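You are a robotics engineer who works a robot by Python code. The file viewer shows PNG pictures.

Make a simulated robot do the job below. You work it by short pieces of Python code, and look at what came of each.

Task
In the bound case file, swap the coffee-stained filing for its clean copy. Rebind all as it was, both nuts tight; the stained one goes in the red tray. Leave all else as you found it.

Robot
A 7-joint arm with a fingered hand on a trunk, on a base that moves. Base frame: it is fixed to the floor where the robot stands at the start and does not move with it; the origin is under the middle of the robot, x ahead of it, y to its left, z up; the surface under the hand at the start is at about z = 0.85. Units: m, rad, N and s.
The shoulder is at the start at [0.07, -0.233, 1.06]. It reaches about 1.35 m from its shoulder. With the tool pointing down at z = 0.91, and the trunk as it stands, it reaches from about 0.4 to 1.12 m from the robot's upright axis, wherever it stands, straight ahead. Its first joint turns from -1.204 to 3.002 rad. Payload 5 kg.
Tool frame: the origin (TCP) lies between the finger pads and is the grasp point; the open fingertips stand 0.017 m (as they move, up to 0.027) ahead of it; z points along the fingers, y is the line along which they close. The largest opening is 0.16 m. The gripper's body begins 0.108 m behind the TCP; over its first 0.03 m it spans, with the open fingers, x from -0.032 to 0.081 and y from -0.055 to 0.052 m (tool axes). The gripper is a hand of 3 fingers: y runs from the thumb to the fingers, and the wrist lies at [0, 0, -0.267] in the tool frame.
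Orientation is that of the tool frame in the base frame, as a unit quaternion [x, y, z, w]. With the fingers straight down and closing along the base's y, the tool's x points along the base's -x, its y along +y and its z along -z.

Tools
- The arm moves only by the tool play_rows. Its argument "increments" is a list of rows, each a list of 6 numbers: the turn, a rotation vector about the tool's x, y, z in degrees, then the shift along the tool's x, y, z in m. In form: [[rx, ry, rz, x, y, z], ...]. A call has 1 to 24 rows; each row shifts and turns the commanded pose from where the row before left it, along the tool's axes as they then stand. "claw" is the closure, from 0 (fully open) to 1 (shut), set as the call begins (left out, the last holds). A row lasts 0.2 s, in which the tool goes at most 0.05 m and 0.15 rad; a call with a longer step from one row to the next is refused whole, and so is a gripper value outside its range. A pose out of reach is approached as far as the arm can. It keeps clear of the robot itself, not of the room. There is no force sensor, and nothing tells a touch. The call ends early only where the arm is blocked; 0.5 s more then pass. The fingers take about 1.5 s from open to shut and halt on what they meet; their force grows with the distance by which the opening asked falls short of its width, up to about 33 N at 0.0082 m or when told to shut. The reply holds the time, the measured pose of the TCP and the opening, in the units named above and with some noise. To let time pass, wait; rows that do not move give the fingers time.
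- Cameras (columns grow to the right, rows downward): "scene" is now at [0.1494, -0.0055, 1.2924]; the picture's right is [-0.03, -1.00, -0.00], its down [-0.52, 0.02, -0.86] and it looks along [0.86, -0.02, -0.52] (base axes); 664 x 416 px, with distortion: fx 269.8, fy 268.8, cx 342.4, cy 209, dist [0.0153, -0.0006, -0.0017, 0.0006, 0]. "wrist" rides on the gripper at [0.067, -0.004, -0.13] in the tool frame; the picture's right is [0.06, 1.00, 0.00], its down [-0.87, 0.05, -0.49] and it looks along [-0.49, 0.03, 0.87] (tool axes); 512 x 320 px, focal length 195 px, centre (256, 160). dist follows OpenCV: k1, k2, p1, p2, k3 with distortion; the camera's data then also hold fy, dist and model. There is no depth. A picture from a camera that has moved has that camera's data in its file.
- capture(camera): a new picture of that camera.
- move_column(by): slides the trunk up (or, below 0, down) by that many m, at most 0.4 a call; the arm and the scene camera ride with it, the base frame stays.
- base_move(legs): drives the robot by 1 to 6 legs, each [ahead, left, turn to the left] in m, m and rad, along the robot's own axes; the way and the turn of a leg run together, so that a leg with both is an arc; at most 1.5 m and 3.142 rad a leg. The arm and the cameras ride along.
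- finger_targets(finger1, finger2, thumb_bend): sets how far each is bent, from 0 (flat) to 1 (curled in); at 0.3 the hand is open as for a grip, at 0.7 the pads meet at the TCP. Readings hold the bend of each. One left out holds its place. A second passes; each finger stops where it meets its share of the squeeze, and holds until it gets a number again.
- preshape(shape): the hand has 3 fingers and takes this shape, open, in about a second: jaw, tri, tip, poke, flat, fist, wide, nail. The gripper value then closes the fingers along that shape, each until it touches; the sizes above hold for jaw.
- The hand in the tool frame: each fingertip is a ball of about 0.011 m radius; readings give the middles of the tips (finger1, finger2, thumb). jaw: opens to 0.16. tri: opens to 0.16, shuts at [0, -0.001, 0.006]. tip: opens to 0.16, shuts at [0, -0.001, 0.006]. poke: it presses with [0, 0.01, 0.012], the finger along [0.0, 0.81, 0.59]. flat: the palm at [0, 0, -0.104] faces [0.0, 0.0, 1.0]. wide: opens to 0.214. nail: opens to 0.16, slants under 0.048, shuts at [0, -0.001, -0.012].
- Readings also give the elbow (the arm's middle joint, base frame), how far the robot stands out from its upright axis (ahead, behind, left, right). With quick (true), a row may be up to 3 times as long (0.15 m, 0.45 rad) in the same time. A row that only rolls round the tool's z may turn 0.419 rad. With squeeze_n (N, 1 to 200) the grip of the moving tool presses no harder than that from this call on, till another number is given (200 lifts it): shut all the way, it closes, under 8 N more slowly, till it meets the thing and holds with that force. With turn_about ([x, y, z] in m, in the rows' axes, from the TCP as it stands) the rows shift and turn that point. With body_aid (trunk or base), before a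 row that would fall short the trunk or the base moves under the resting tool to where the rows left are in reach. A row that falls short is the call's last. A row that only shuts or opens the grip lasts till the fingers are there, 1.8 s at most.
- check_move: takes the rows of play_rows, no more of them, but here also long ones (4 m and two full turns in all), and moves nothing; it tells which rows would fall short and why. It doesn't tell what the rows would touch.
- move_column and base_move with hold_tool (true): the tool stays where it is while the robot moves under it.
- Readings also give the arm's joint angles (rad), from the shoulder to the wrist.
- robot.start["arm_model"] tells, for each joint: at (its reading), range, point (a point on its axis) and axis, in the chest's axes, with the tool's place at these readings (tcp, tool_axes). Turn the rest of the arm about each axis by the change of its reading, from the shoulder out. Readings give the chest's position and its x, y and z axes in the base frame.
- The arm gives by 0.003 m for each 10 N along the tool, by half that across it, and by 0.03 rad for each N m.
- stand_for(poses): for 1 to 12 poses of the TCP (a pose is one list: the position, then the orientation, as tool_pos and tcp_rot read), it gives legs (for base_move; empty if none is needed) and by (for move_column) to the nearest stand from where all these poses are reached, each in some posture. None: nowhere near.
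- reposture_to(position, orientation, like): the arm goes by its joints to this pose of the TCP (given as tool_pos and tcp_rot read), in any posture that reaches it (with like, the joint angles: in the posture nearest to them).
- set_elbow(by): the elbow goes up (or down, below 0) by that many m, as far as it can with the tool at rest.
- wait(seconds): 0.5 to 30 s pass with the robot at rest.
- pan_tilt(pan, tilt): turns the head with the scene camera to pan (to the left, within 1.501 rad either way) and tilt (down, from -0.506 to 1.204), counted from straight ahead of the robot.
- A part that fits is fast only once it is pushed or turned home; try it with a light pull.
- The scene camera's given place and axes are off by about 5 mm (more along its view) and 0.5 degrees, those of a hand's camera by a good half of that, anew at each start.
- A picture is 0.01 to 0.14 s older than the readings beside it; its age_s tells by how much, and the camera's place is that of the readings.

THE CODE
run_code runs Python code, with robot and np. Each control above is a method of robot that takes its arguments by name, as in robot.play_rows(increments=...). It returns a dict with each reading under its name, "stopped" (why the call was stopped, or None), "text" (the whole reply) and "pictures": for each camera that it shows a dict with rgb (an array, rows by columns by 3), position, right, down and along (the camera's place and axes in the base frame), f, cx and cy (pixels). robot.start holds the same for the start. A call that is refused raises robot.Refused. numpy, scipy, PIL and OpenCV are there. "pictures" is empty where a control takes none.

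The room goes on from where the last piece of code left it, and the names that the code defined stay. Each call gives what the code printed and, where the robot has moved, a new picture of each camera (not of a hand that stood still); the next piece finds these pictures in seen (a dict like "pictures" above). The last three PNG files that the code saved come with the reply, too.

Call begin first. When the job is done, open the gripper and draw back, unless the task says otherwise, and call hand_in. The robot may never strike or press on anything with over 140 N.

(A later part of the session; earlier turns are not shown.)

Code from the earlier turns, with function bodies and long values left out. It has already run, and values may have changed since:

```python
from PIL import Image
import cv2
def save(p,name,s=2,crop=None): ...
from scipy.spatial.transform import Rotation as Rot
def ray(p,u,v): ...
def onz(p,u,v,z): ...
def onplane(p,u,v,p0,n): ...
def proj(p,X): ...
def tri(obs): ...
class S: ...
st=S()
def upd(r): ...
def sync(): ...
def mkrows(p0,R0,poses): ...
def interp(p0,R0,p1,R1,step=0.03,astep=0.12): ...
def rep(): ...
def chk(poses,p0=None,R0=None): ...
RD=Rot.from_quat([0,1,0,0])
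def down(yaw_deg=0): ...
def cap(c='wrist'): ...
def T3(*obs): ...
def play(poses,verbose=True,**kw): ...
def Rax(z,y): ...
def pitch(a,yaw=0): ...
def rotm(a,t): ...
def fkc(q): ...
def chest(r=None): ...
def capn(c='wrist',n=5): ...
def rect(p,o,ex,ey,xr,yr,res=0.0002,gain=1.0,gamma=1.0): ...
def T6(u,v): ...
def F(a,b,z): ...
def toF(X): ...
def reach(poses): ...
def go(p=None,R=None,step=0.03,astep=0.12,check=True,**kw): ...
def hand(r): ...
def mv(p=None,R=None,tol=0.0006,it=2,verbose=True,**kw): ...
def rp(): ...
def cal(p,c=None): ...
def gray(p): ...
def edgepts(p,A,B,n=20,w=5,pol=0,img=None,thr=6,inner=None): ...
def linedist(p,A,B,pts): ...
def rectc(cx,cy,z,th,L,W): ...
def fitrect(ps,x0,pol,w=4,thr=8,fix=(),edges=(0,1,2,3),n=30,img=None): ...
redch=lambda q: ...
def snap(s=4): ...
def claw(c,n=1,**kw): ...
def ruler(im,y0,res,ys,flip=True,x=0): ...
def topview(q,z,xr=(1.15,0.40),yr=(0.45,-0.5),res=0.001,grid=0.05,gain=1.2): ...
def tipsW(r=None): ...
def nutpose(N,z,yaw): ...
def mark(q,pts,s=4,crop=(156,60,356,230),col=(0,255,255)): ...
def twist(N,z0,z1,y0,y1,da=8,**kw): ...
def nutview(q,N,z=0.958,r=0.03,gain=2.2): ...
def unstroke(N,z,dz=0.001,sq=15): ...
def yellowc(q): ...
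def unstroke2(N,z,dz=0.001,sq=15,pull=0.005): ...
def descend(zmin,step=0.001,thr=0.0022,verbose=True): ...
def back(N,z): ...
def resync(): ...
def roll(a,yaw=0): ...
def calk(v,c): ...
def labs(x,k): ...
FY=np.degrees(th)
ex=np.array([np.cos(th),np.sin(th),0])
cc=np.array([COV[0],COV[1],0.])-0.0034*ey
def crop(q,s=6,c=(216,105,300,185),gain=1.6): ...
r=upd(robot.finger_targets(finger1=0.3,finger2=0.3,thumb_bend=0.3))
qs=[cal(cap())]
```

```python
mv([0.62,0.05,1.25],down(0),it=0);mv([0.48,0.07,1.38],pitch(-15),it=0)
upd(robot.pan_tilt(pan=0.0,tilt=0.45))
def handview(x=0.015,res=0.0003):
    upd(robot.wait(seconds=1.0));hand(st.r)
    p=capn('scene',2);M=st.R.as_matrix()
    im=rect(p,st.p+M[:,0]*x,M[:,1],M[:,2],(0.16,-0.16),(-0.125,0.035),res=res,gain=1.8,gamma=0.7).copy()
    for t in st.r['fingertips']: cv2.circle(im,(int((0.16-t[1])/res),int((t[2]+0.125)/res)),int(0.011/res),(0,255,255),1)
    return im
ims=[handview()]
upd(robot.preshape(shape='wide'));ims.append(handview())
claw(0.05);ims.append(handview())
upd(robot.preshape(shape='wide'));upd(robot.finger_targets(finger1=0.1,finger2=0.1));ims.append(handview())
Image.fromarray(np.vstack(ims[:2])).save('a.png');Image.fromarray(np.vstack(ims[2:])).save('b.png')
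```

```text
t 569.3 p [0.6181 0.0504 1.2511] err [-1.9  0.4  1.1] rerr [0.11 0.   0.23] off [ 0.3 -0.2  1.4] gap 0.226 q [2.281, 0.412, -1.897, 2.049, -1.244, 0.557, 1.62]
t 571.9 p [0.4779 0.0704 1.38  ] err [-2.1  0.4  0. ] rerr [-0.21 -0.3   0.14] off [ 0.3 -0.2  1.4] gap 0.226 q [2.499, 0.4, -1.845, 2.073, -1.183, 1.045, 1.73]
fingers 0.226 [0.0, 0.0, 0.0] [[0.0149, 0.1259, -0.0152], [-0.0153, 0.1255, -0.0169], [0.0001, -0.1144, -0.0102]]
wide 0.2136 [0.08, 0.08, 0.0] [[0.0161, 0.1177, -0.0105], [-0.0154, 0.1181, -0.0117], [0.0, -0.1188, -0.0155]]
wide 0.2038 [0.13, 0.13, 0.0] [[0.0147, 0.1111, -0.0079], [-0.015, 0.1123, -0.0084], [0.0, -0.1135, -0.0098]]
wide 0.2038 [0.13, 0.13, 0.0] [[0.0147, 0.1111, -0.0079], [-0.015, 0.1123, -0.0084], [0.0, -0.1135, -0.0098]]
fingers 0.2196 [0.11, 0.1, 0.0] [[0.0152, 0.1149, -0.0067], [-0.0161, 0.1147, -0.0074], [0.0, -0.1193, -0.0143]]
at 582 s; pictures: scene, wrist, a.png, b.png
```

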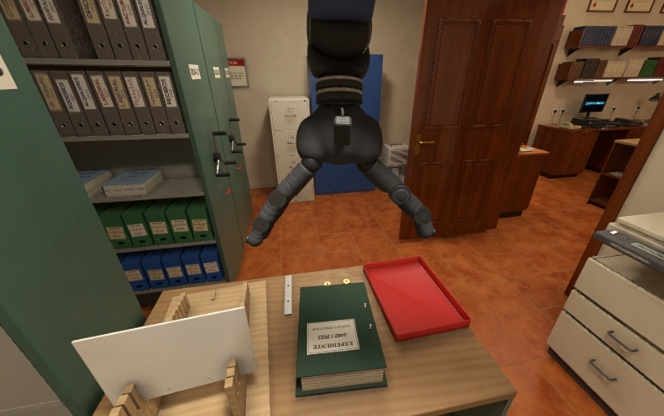

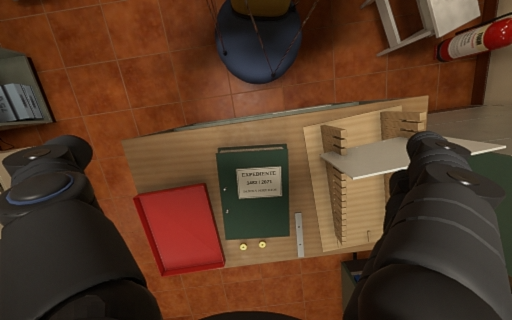

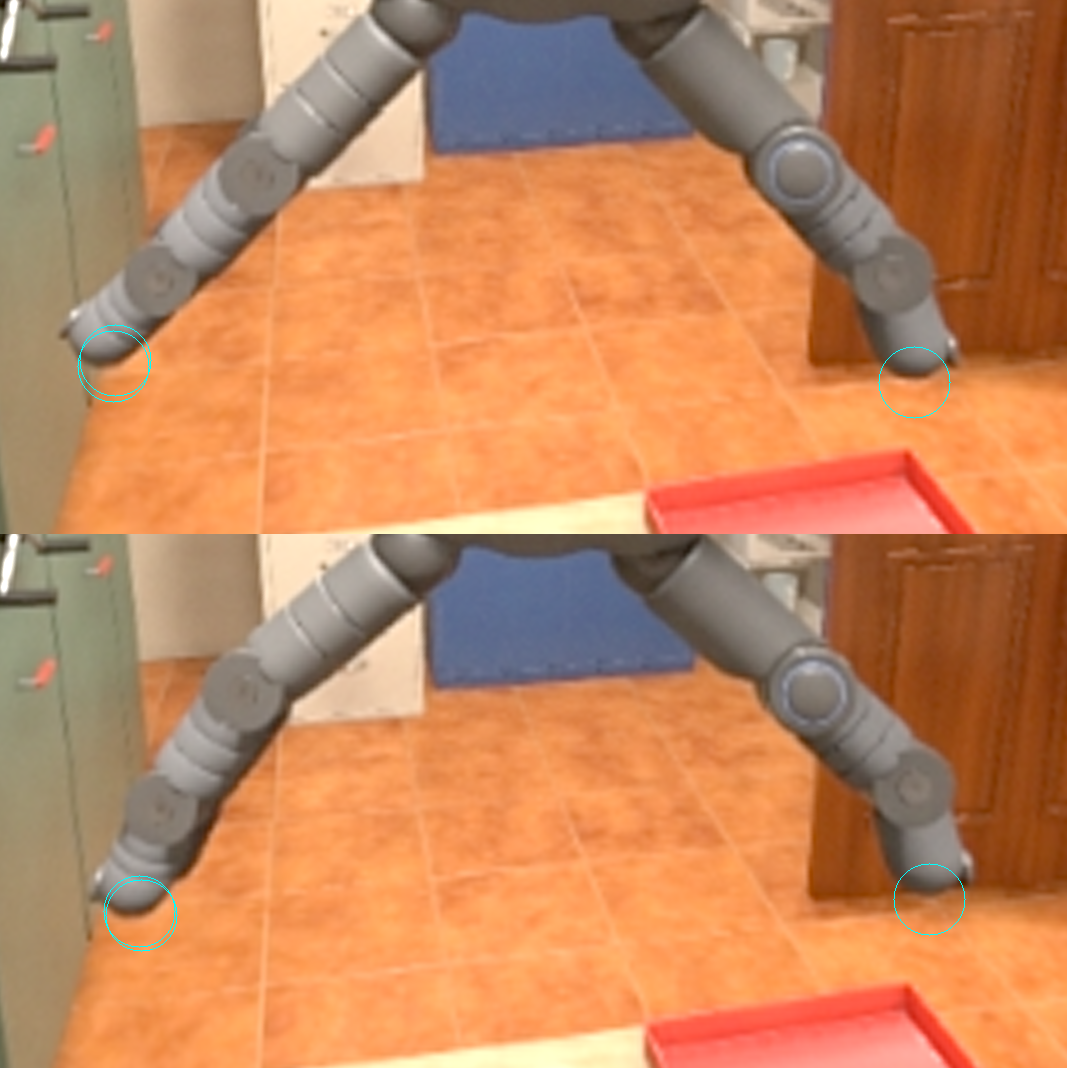

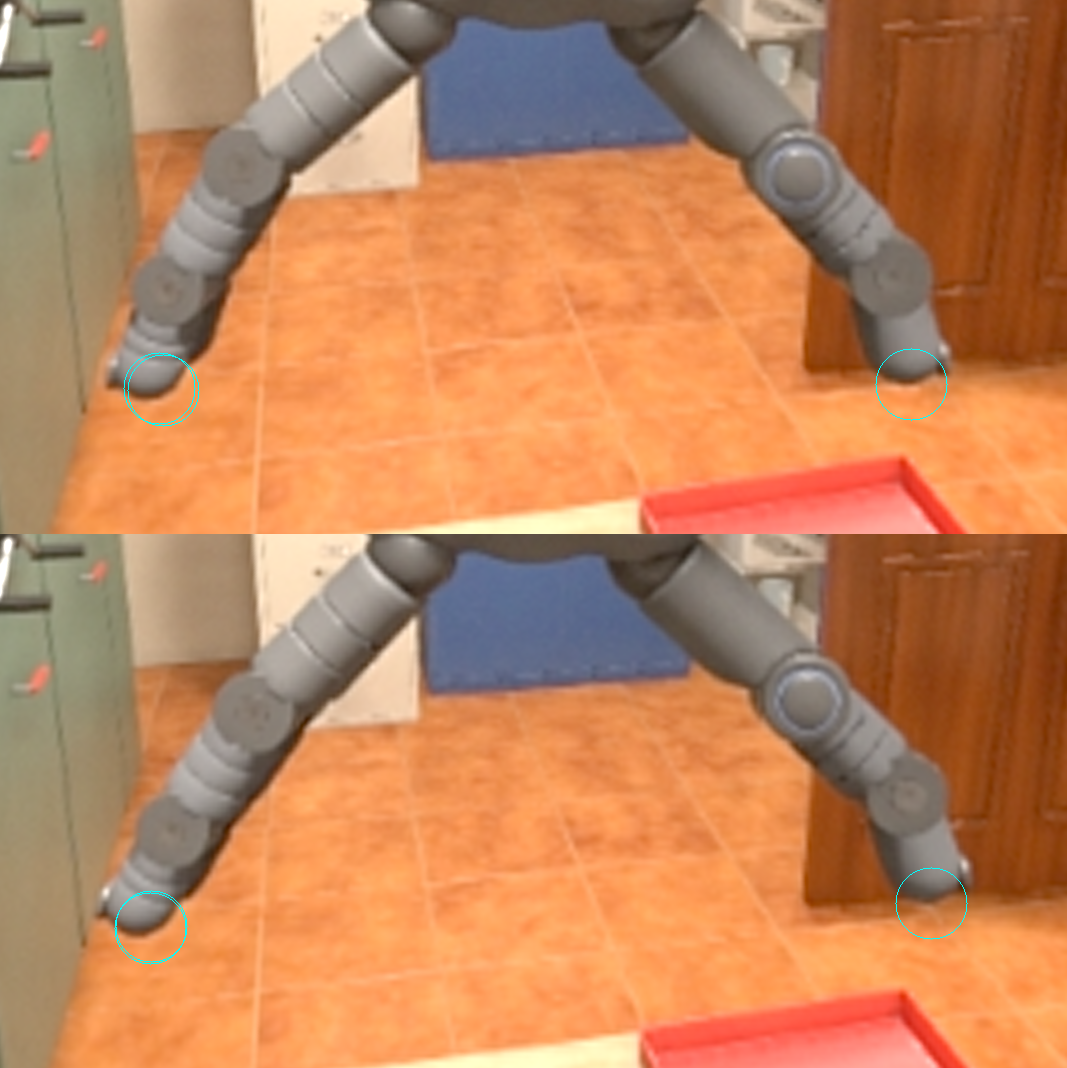

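```python
upd(robot.pan_tilt(pan=0.0,tilt=0.7))
mv([0.62,0.05,1.22],down(FY),it=0);mv(cc+[0,0,0.98],down(FY),it=1)
hand(upd(robot.preshape(shape='wide')));hand(upd(robot.finger_targets(finger1=0,finger2=0)))
Rg=Rot.from_rotvec(ex*np.radians(0.7))*down(FY)
mv(cc+[0,0,0.93],Rg,it=1,step=0.008);mv(cc+[0,0,0.9185],Rg,it=1,step=0.002);hand(st.r);print([toF(t) for t in tipsW()])
qs=[cal(cap())]
claw(0.0,n=3,squeeze_n=30);hand(upd(robot.wait(seconds=1)));rp();print([toF(t) for t in tipsW()]);qs.append(cal(cap()))
for k in range(2):
    mv(st.dp+[0,0,0.004],it=0,step=0.002);hand(st.r);print([toF(t) for t in tipsW()])
qs.append(cal(cap()))
Image.fromarray(np.vstack([crop(q,s=3,c=(0,70,512,220),gain=1.6) for q in qs])).save('a.png')
```

```text
t 584.7 p [0.6194 0.0499 1.2201] err [-0.6 -0.1  0.1] rerr [ 0.09  0.35 -0.11] off [ 0.3 -0.2  1.4] gap 0.2196 q [2.342, 0.372, -2.044, 2.073, -1.08, 0.55, 1.546]
t 588.5 p [0.7283 0.0833 0.9819] err [ 0.5 -0.4  1.9] rerr [ 0.01 -0.23 -0.11] off [-0.2  0.5  2.1] gap 0.2196 q [1.998, 0.218, -2.213, 1.819, -0.949, 0.271, 1.431]
wide 0.2115 [0.08, 0.08, 0.0] [[0.0148, 0.1191, -0.0111], [-0.0152, 0.1173, -0.0111], [0.0, -0.1193, -0.0143]]
fingers 0.23 [0.01, 0.0, 0.0] [[0.0156, 0.1245, -0.015], [-0.0147, 0.1258, -0.0167], [0.0, -0.1193, -0.0143]]
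t 592.9 p [0.7277 0.0852 0.9295] err [-0.1  1.5 -0.5] rerr [-0.01 -0.04  0.01] off [ 1.1  1.7 -0.3] gap 0.2311 q [1.915, 0.218, -2.217, 1.794, -0.941, 0.204, 1.412]
t 594.9 p [0.7276 0.0836 0.9171] err [-0.2 -0.1 -1.4] rerr [-0.34 -0.18  0.12] off [-0.7  1.9 -2. ] gap 0.2331 q [1.897, 0.213, -2.224, 1.787, -0.941, 0.19, 1.408]
fingers 0.2331 [0.0, 0.0, 0.0] [[0.0146, 0.127, -0.0163], [-0.0147, 0.1258, -0.0167], [0.0001, -0.121, -0.0174]]
[array([-0.0143,  0.2171,  0.9341]), array([0.015 , 0.2159, 0.9346]), array([ 0.0007, -0.0309,  0.9338])]
wide 0.2142 [0.07, 0.07, 0.0] [[0.0153, 0.1181, -0.0121], [-0.0145, 0.1188, -0.0115], [-0.0005, -0.1224, -0.0194]]
wide 0.2141 [0.08, 0.08, 0.0] [[0.0153, 0.1181, -0.0121], [-0.0145, 0.1188, -0.0115], [-0.0005, -0.1224, -0.0194]]
t 597.0 p [0.7266 0.0867 0.9173] err [-1.2  3.  -1.2] rerr [ 0.23 -0.14  0.12] off [-0.7  1.9 -2. ] gap 0.2141 q [1.897, 0.218, -2.218, 1.789, -0.932, 0.19, 1.407]
[array([-0.0156,  0.2113,  0.9312]), array([0.0142, 0.212 , 0.9307]), array([ 0.0007, -0.0293,  0.9348])]
t 597.9 p [0.728  0.086  0.9203] err [ 0.2  2.3 -2.2] rerr [-0.01 -0.04 -0.11] off [-0.7  1.9 -2. ] gap 0.2134 q [1.899, 0.218, -2.218, 1.791, -0.939, 0.192, 1.408]
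wide 0.2134 [0.07, 0.07, 0.0] [[0.0153, 0.1181, -0.0121], [-0.0145, 0.1188, -0.0115], [-0.0008, -0.1211, -0.017]]
[array([-0.0138,  0.2105,  0.9338]), array([0.016 , 0.2112, 0.9332]), array([ 0.0018, -0.0288,  0.9358])]
t 598.8 p [0.7275 0.0801 0.928 ] err [-0.3 -3.6  1.5] rerr [ 0.68 -0.12  0.  ] off [-0.7  1.9 -2. ] gap 0.2084 q [1.908, 0.232, -2.213, 1.798, -0.937, 0.197, 1.401]
wide 0.2084 [0.12, 0.12, 0.0] [[0.0144, 0.1146, -0.0091], [-0.0151, 0.1141, -0.0089], [-0.0001, -0.1133, -0.012]]
[array([-0.0144,  0.2011,  0.9398]), array([0.0151, 0.2006, 0.9397]), array([ 0.0001, -0.0268,  0.9373])]
at 599 s; pictures: scene, wrist, a.png
```

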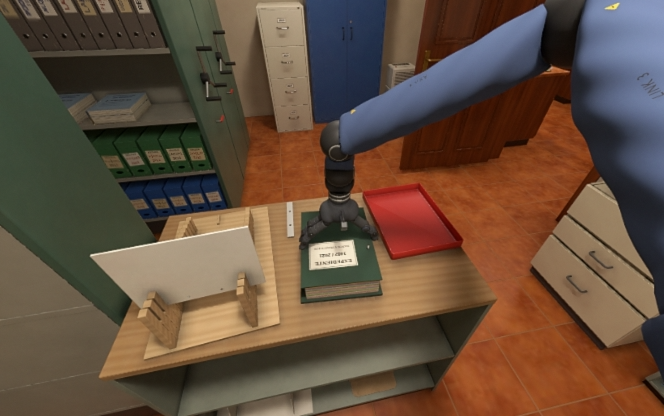

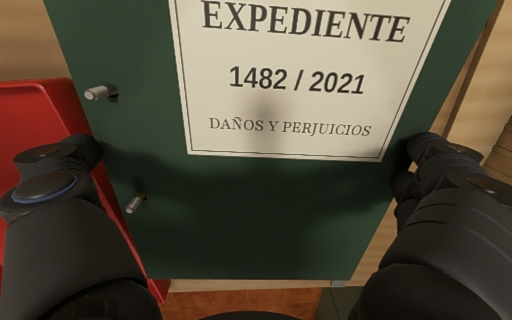

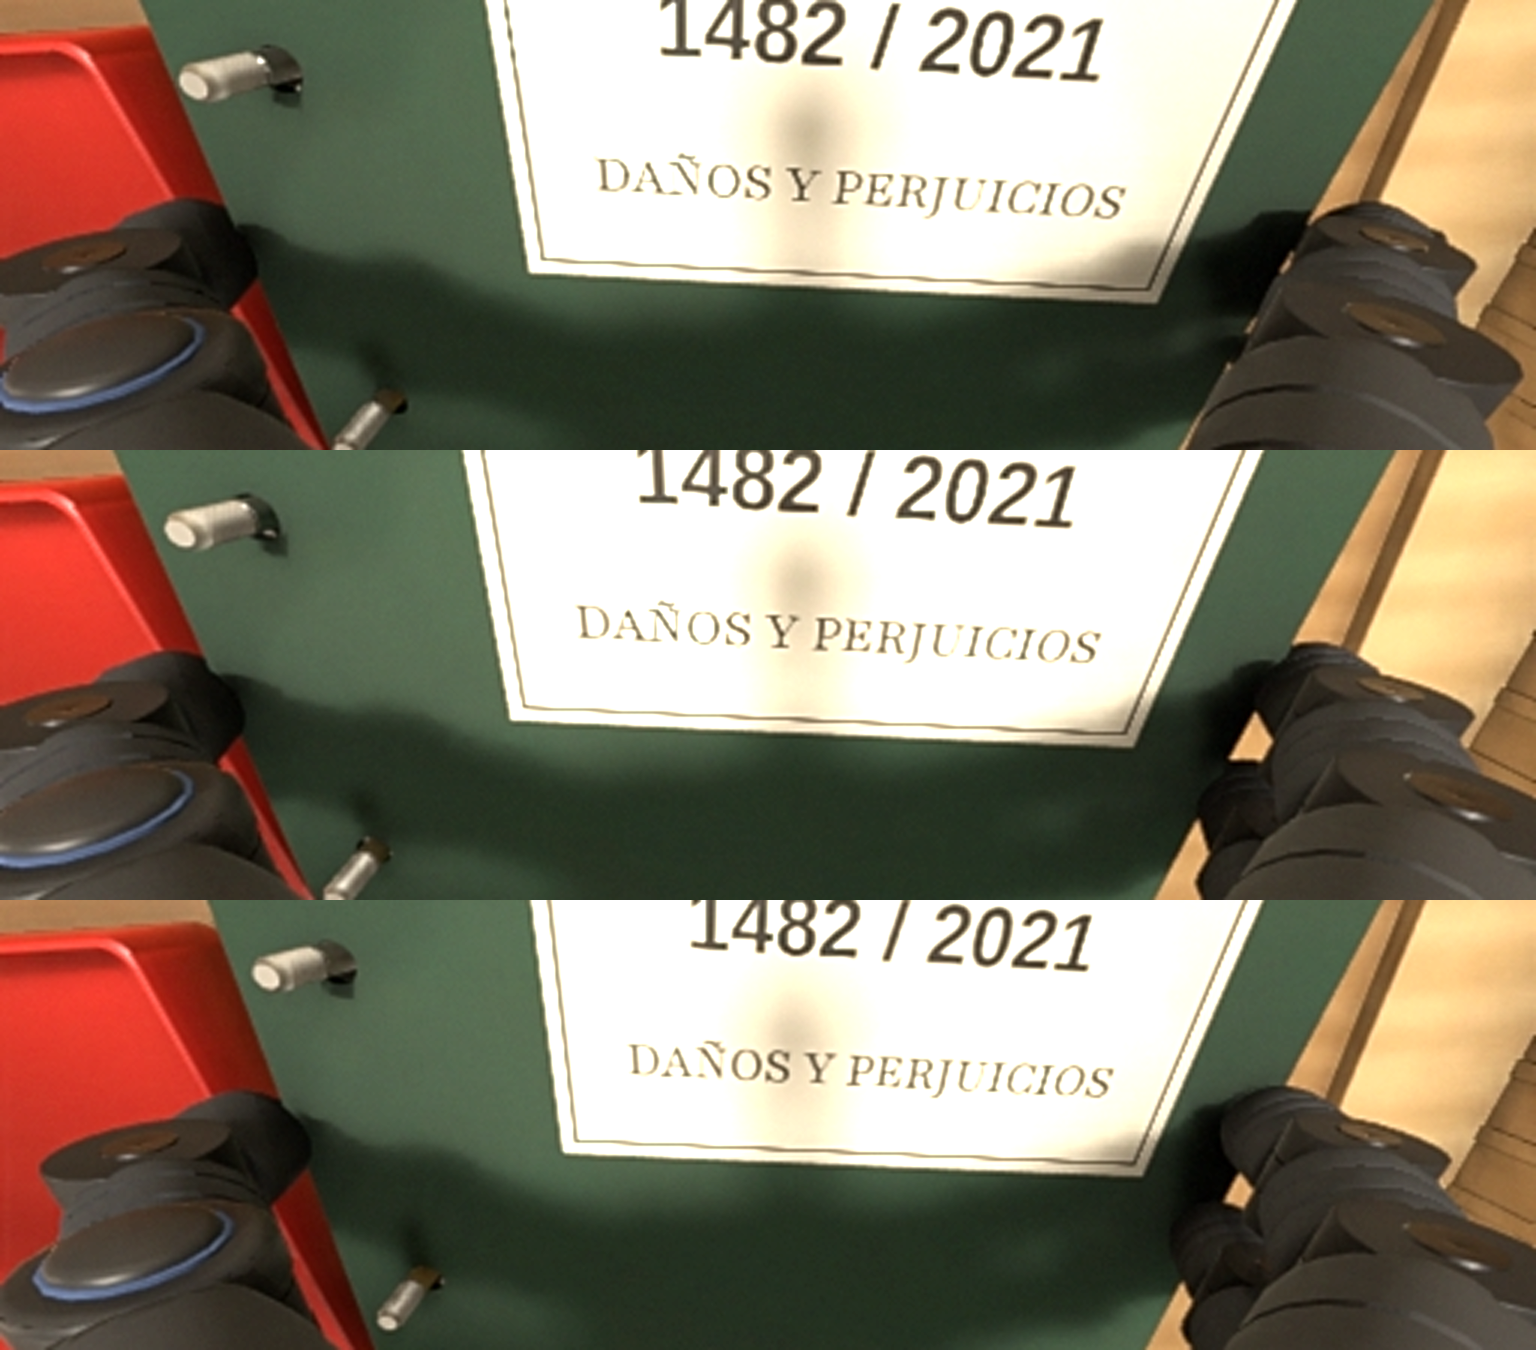

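```python
mv(cc+[0,0,0.96],down(FY),it=0,step=0.01)
hand(upd(robot.preshape(shape='wide')));hand(upd(robot.finger_targets(finger1=0,finger2=0)))
def rolled(a,yaw=None): 
    yaw=FY if yaw is None else yaw
    return Rot.from_euler('z',yaw,degrees=True)*Rot.from_euler('x',a,degrees=True)*RD
Rg=rolled(2.5);TH=np.array([0,-0.119,-0.015])
def by_thumb(X,R): return np.array(X)-R.apply(TH)
mv(by_thumb(F(0,-0.0315,0.945),Rg),Rg,it=1,step=0.008);mv(by_thumb(F(0,-0.0315,0.927),Rg),Rg,it=1,step=0.002);hand(st.r);print([toF(t) for t in tipsW()])
qs=[cal(cap())]
claw(0.0,n=3,squeeze_n=12);hand(upd(robot.wait(seconds=1)));rp();print([toF(t) for t in tipsW()]);qs.append(cal(cap()))
Image.fromarray(np.vstack([crop(q,s=3,c=(0,70,512,220),gain=1.6) for q in qs])).save('a.png')
```

```text
t 600.1 p [0.7262 0.0854 0.9576] err [-1.6  1.7 -2.4] rerr [ 0.35 -0.09  0.01] off [-0.7  1.9 -2. ] gap 0.2135 q [1.951, 0.223, -2.197, 1.808, -0.967, 0.237, 1.417]
wide 0.2139 [0.07, 0.08, 0.0] [[0.015, 0.1186, -0.0127], [-0.0154, 0.1182, -0.0113], [-0.0005, -0.1183, -0.0161]]
fingers 0.2293 [0.01, 0.0, 0.0] [[0.0145, 0.1252, -0.0168], [-0.0151, 0.1274, -0.0164], [-0.0005, -0.1183, -0.0161]]
t 603.7 p [0.7293 0.0808 0.9344] err [ 2.  -0.6 -0.8] rerr [0.14 0.08 0.12] off [ 2.2  0.2 -0.4] gap 0.2304 q [1.911, 0.255, -2.201, 1.805, -0.93, 0.206, 1.389]
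t 606.4 p [0.727  0.0823 0.9181] err [-0.3  0.9  0.9] rerr [0.14 0.08 0.12] off [-0.4  1.3  0.6] gap 0.2313 q [1.892, 0.246, -2.215, 1.799, -0.916, 0.187, 1.389]
fingers 0.2313 [0.0, 0.0, 0.0] [[0.0153, 0.1268, -0.0168], [-0.0151, 0.1274, -0.0164], [0.0006, -0.1186, -0.0158]]
[array([-0.0157,  0.2148,  0.9407]), array([0.0147, 0.2155, 0.9403]), array([-0.0005, -0.0302,  0.9284])]
wide 0.2138 [0.07, 0.07, 0.0] [[0.0158, 0.1192, -0.0122], [-0.0153, 0.1199, -0.0119], [-0.0007, -0.121, -0.0168]]
wide 0.2119 [0.09, 0.09, 0.0] [[0.0156, 0.1166, -0.0112], [-0.015, 0.1166, -0.0109], [-0.0002, -0.1196, -0.0144]]
t 608.4 p [0.7269 0.0821 0.9204] err [-0.4  0.7  3.2] rerr [1.29 0.04 0.12] off [-0.4  1.3  0.6] gap 0.2119 q [1.89, 0.26, -2.21, 1.803, -0.904, 0.188, 1.384]
[array([-0.0162,  0.2044,  0.9392]), array([0.0144, 0.2045, 0.939 ]), array([ 0.0001, -0.0315,  0.9269])]
at 608 s; pictures: scene, wrist, a.png
```

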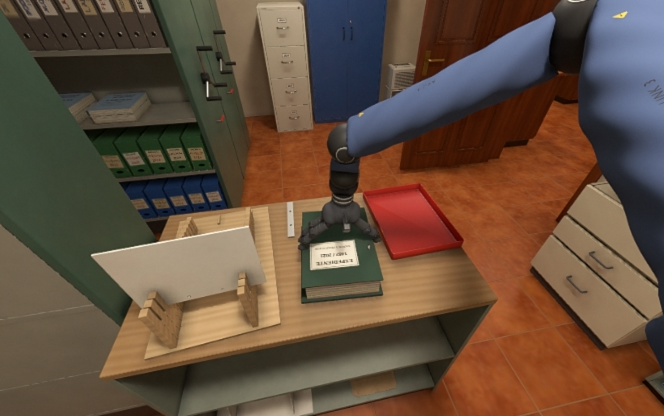

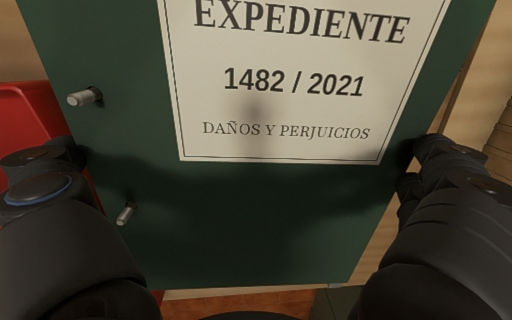

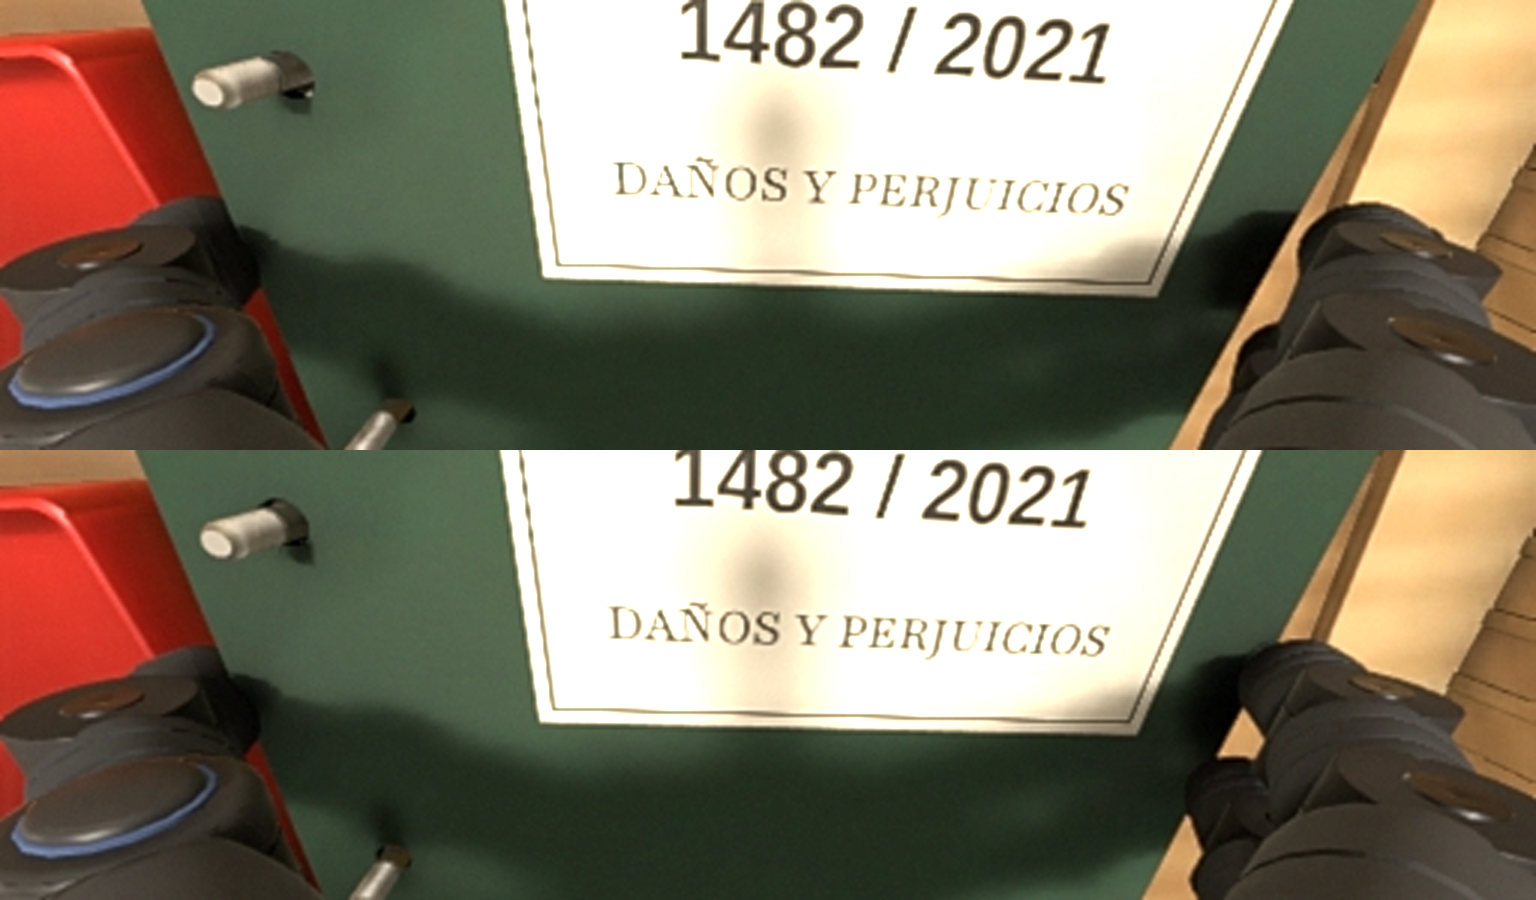

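```python
mv(cc+[0,0,0.96],down(FY),it=0,step=0.01)
hand(upd(robot.preshape(shape='wide')));hand(upd(robot.finger_targets(finger1=0,finger2=0)))
Rg=rolled(1.3)
mv(by_thumb(F(0,-0.030,0.945),Rg),Rg,it=1,step=0.008);mv(by_thumb(F(0,-0.030,0.9265),Rg),Rg,it=0,step=0.002);hand(st.r);print([toF(t) for t in tipsW()])
qs=[cal(cap())]
claw(0.0,n=3,squeeze_n=15);hand(upd(robot.wait(seconds=1)));rp();print([toF(t) for t in tipsW()]);qs.append(cal(cap()))
for k in range(3):
    mv(st.dp+[0,0,0.003],it=0,step=0.0015);hand(st.r);print([toF(t) for t in tipsW()])
qs.append(cal(cap()))
Image.fromarray(np.vstack([crop(q,s=3,c=(0,70,512,220),gain=1.6) for q in qs])).save('a.png')
```

```text
t 609.9 p [0.7258 0.0848 0.9618] err [-2.   1.1  1.8] rerr [-0.01  0.23  0.23] off [-0.4  1.3  0.6] gap 0.213 q [1.951, 0.223, -2.197, 1.806, -0.97, 0.243, 1.414]
wide 0.213 [0.09, 0.09, 0.0] [[0.0152, 0.1179, -0.0108], [-0.015, 0.1166, -0.0109], [-0.0002, -0.1196, -0.0144]]
fingers 0.2259 [0.05, 0.05, 0.0] [[0.015, 0.122, -0.0131], [-0.0159, 0.1222, -0.0123], [-0.0002, -0.1196, -0.0144]]
t 613.9 p [0.7282 0.0809 0.9339] err [ 1.1 -1.7  1.2] rerr [-0.05  0.15 -0.11] off [ 1.8 -0.8  0.1] gap 0.2303 q [1.909, 0.237, -2.206, 1.798, -0.946, 0.204, 1.4]
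t 616.3 p [0.7274 0.0819 0.9167] err [ 0.3 -0.7  2.5] rerr [0.3  0.05 0.01] off [ 1.8 -0.8  0.1] gap 0.2314 q [1.895, 0.232, -2.22, 1.791, -0.925, 0.19, 1.398]
fingers 0.2314 [0.0, 0.01, 0.0] [[0.0153, 0.1257, -0.0157], [-0.0159, 0.127, -0.0166], [0.0009, -0.1199, -0.0159]]
[array([-0.0151,  0.2137,  0.9359]), array([0.0161, 0.215 , 0.9369]), array([-0.0007, -0.0318,  0.9292])]
wide 0.2137 [0.0, 0.0, 0.0] [[0.0145, 0.1272, -0.0172], [-0.0149, 0.1274, -0.0167], [0.0009, -0.1199, -0.0159]]
wide 0.2137 [0.0, 0.0, 0.0] [[0.0145, 0.1272, -0.0172], [-0.0149, 0.126, -0.0161], [0.0009, -0.1199, -0.0159]]
t 618.4 p [0.7283 0.0812 0.9155] err [ 1.2 -1.4  1.3] rerr [0.19 0.05 0.01] off [ 1.8 -0.8  0.1] gap 0.2137 q [1.895, 0.23, -2.22, 1.791, -0.927, 0.19, 1.398]
[array([-0.0135,  0.2144,  0.936 ]), array([0.0159, 0.2133, 0.9349]), array([ 0.0001, -0.0325,  0.9283])]
t 619.3 p [0.7274 0.082  0.9176] err [ 0.3 -0.6  0.4] rerr [0.19 0.05 0.01] off [ 1.8 -0.8  0.1] gap 0.1868 q [1.897, 0.232, -2.218, 1.792, -0.929, 0.194, 1.398]
wide 0.1868 [0.0, 0.0, 0.0] [[0.0161, 0.1251, -0.0154], [-0.0149, 0.1241, -0.0148], [0.0009, -0.1199, -0.0159]]
[array([-0.0159,  0.2133,  0.9363]), array([0.0151, 0.2123, 0.9356]), array([-0.0007, -0.0316,  0.9304])]
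t 620.4 p [0.7282 0.0818 0.92  ] err [ 1.1 -0.8 -0.2] rerr [-0.04  0.03  0.01] off [ 1.8 -0.8  0.1] gap 0.1868 q [1.901, 0.232, -2.217, 1.792, -0.932, 0.195, 1.4]
wide 0.1868 [0.0, 0.0, 0.0] [[0.0161, 0.1251, -0.0154], [-0.0149, 0.1241, -0.0148], [0.0009, -0.1191, -0.0162]]
[array([-0.0151,  0.2131,  0.9382]), array([0.0159, 0.2121, 0.9375]), array([ 0.0001, -0.0311,  0.9336])]
t 621.6 p [0.7288 0.0816 0.9246] err [ 1.7 -1.   1.4] rerr [0.08 0.04 0.01] off [ 1.8 -0.8  0.1] gap 0.1996 q [1.904, 0.234, -2.215, 1.794, -0.935, 0.199, 1.4]
wide 0.1996 [0.05, 0.04, 0.0] [[0.0147, 0.1205, -0.0129], [-0.0158, 0.121, -0.0108], [-0.0004, -0.1204, -0.0164]]
[array([-0.0132,  0.2082,  0.9404]), array([0.0173, 0.2088, 0.9383]), array([ 0.0019, -0.0327,  0.9381])]
at 622 s; pictures: scene, wrist, a.png
```

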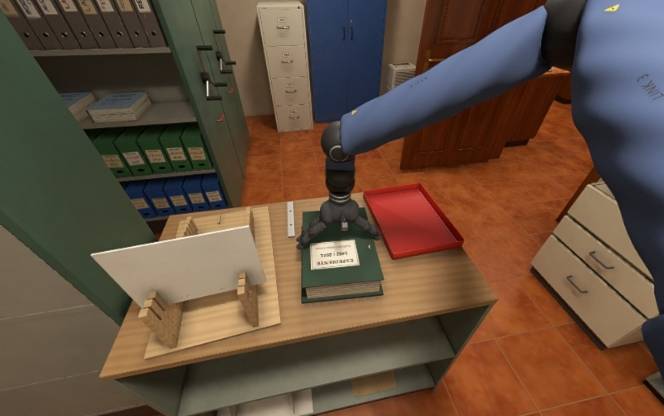

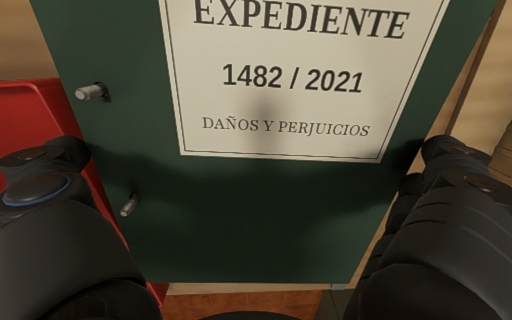

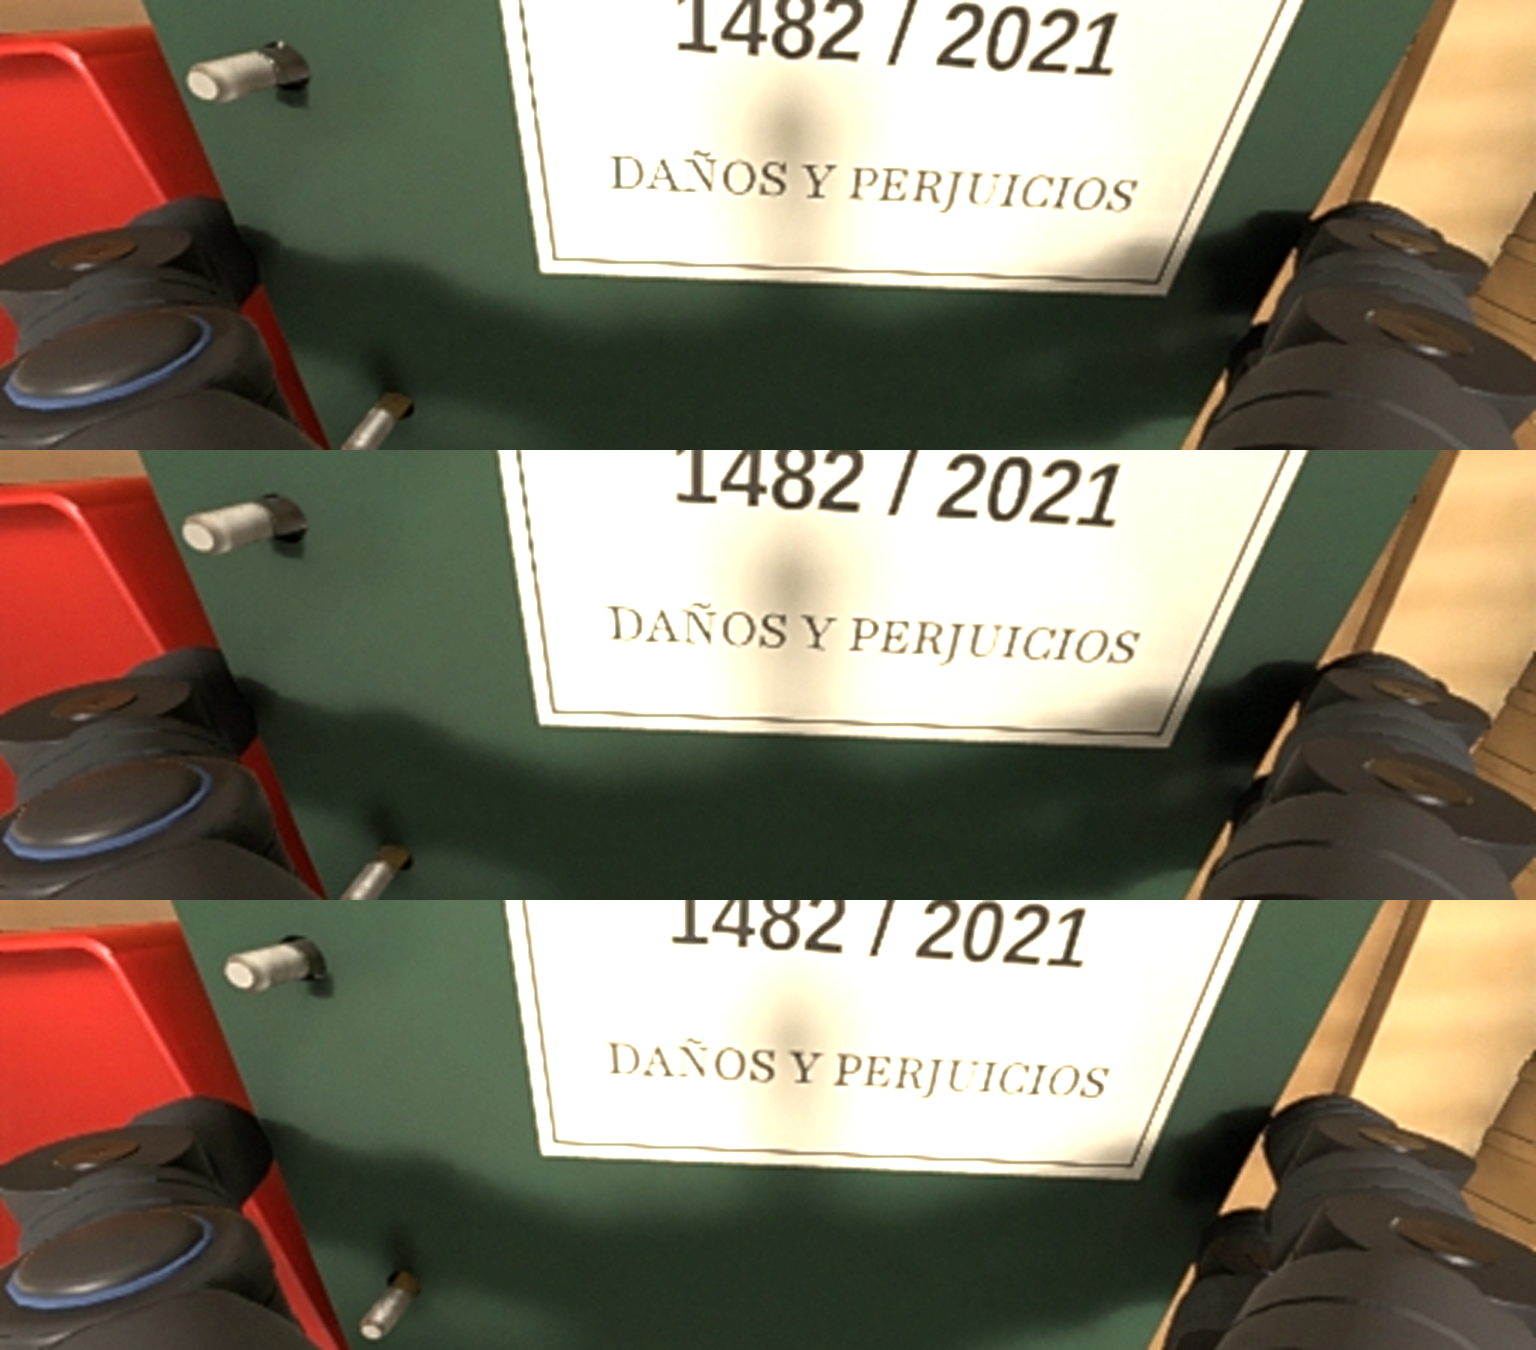

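```python
mv(cc+[0,0,0.97],down(FY),it=0,step=0.01)
hand(upd(robot.preshape(shape='jaw')))
mv([0.62,0.0,1.15],down(FY),it=0);mv([0.55,-0.25,1.2],down(97),it=0);mv(None,down(180),it=0)
ok,t=reach([([0.50,-0.40,1.25],pitch(20,180))]);print(t)
if ok: mv([0.50,-0.40,1.25],pitch(20,180),it=0)
bk=cal(cap());save(bk,'a.png',2.5)
upd(robot.pan_tilt(pan=1.5,tilt=0.9));l=cap('scene');upd(robot.pan_tilt(pan=-1.5,tilt=0.9));rr=cap('scene')
Image.fromarray(np.hstack([l['rgb'],rr['rgb']])).save('b.png')
upd(robot.pan_tilt(pan=0,tilt=0.7));
```

```text
t 623.2 p [0.7285 0.083  0.9702] err [ 0.7 -0.7  0.2] rerr [0.11 0.12 0.01] off [ 1.8 -0.8  0.1] gap 0.2131 q [1.969, 0.23, -2.192, 1.812, -0.977, 0.255, 1.415]
jaw 0.159 [0.28, 0.28, 0.23] [[0.0157, 0.0935, 0.0054], [-0.0154, 0.0922, 0.0053], [0.0005, -0.0911, 0.004]]
t 626.5 p [ 0.6194 -0.002   1.1512] err [-0.6 -2.   1.2] rerr [0.11 0.12 0.01] off [ 1.8 -0.8  0.1] gap 0.1596 q [2.258, 0.452, -2.098, 2.142, -1.079, 0.408, 1.506]
t 630.0 p [ 0.55   -0.2516  1.1999] err [ 0.  -1.6 -0.1] rerr [ 0.09 -0.08  0.13] off [ 1.8 -0.8  0.1] gap 0.1596 q [2.532, 0.92, -2.285, 2.316, -1.286, 0.456, -0.435]
t 633.0 p [ 0.5516 -0.2523  1.1995] err [ 1.6 -2.3 -0.5] rerr [-0.11 -0.11  0.11] off [ 1.8 -0.8  0.1] gap 0.1596 q [2.55, 0.906, -2.313, 2.316, -1.269, 0.457, -1.881]
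would fall short: row 1 (row 1: joint 3, 5 at its end (1 is at the shoulder); short by 0.047 m and 0.105 rad; another posture of the arm reaches the last pose; with body_aid the robot looks for a place from which the rows are in reach)
fingertips at the last pose, as now bent (base frame): [[0.51, -0.491, 1.238], [0.481, -0.491, 1.247], [0.496, -0.309, 1.244]]
at 640 s; pictures: scene, wrist, a.png, b.png
```

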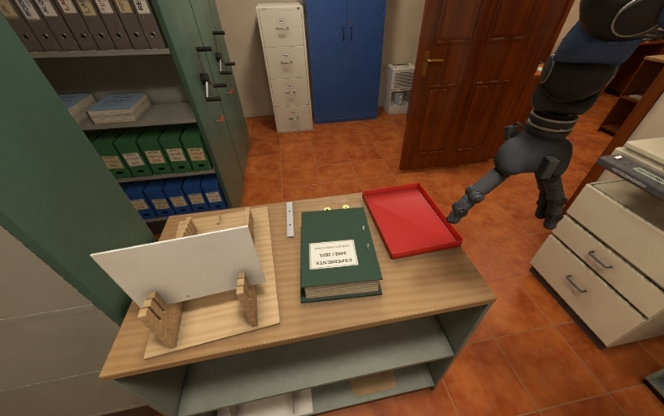

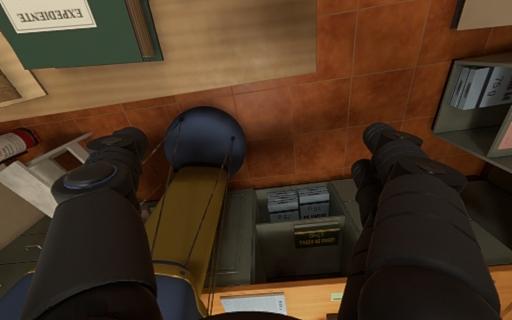

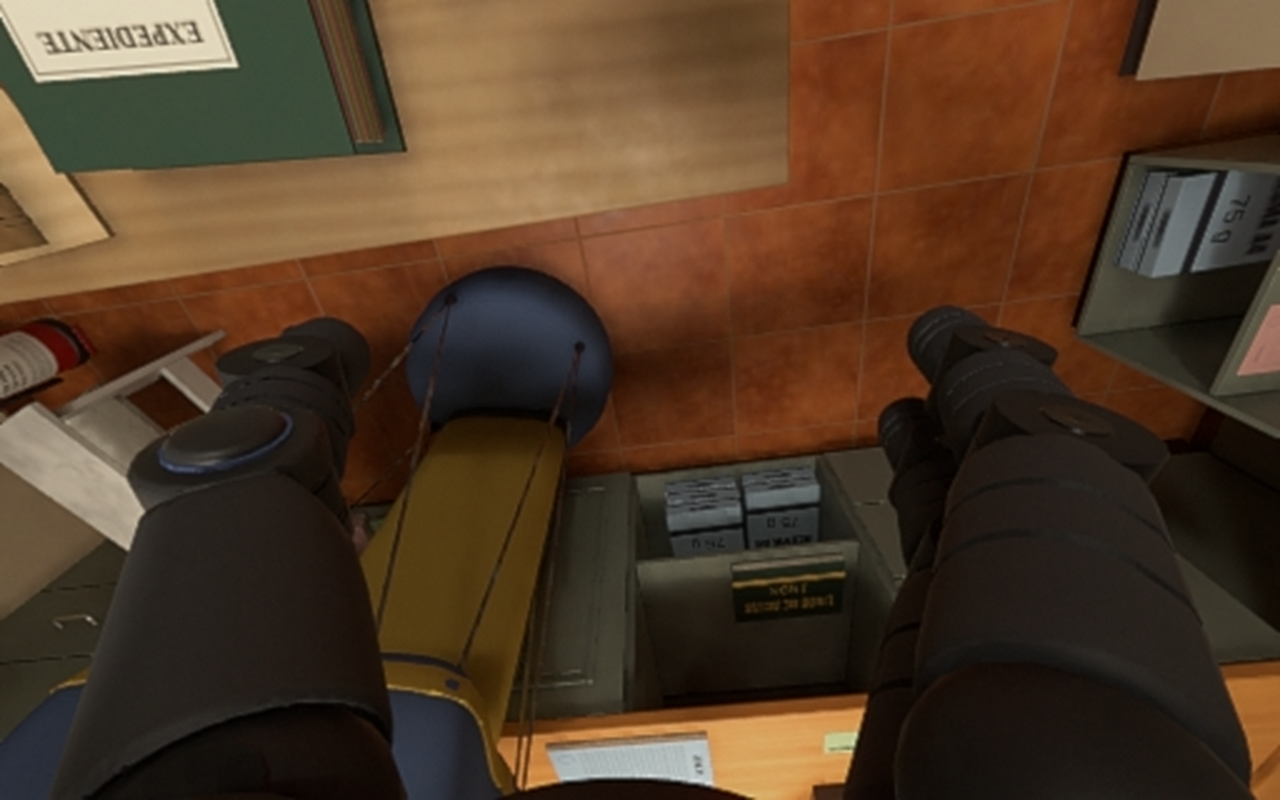

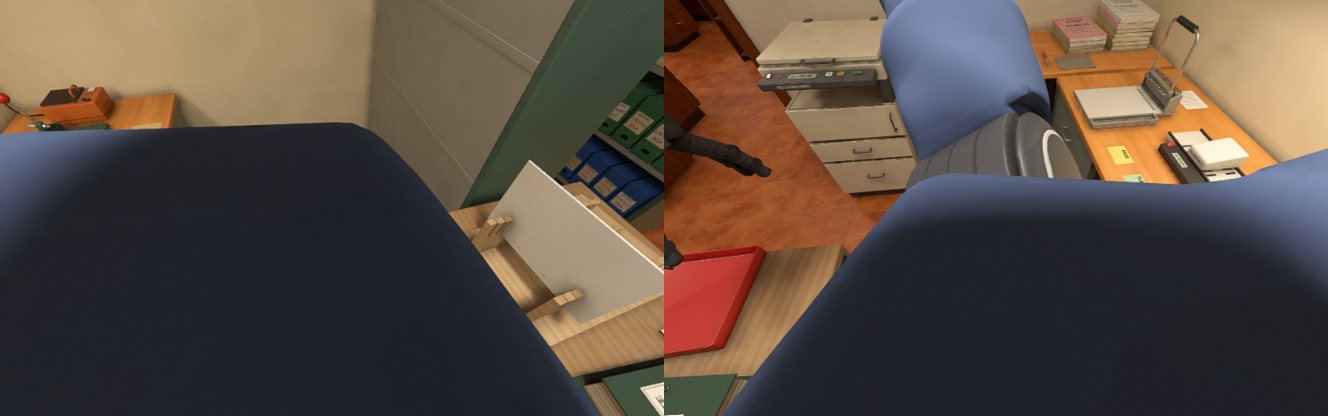

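```python
for n,(u,v) in dict(c1=(570,478),c2=(820,453),c3=(1190,440),c4=(360,505),rc=(1075,330),rc2=(1125,155),cop=(1122,75),step=(222,335),base_front=(510,268),base_r=(611,370)).items():
    print(n,onz(bk,u/2.5,v/2.5,0.0))
print('counter top edge',onz(bk,510/2.5,722/2.5,0.85),onz(bk,860/2.5,695/2.5,0.85),onz(bk,510/2.5,722/2.5,0.9))
im=topview(bk,0.0,xr=(0.9,-1.0),yr=(1.0,-1.6),res=0.002,grid=0.2,gain=1.6);Image.fromarray(im).save('a.png')
```

```text
c1 [-0.4467 -0.076  -0.    ]
c2 [-0.2907 -0.9069  0.    ]
c3 [-0.1646 -2.105   0.    ]
c4 [-0.6135  0.6687  0.    ]
rc [ 0.1831 -1.5388  0.    ]
rc2 [ 0.6304 -1.4357  0.    ]
cop [ 0.7877 -1.3398  0.    ]
step [0.0146 0.9291 0.    ]
base_front [0.2613 0.0809 0.    ]
base_r [-0.028  -0.2028  0.    ]
counter top edge [-0.3232 -0.0762  0.85  ] [-0.2032 -0.6757  0.85  ] [-0.2253 -0.0943  0.9   ]
at 640 s; pictures: a.png
```

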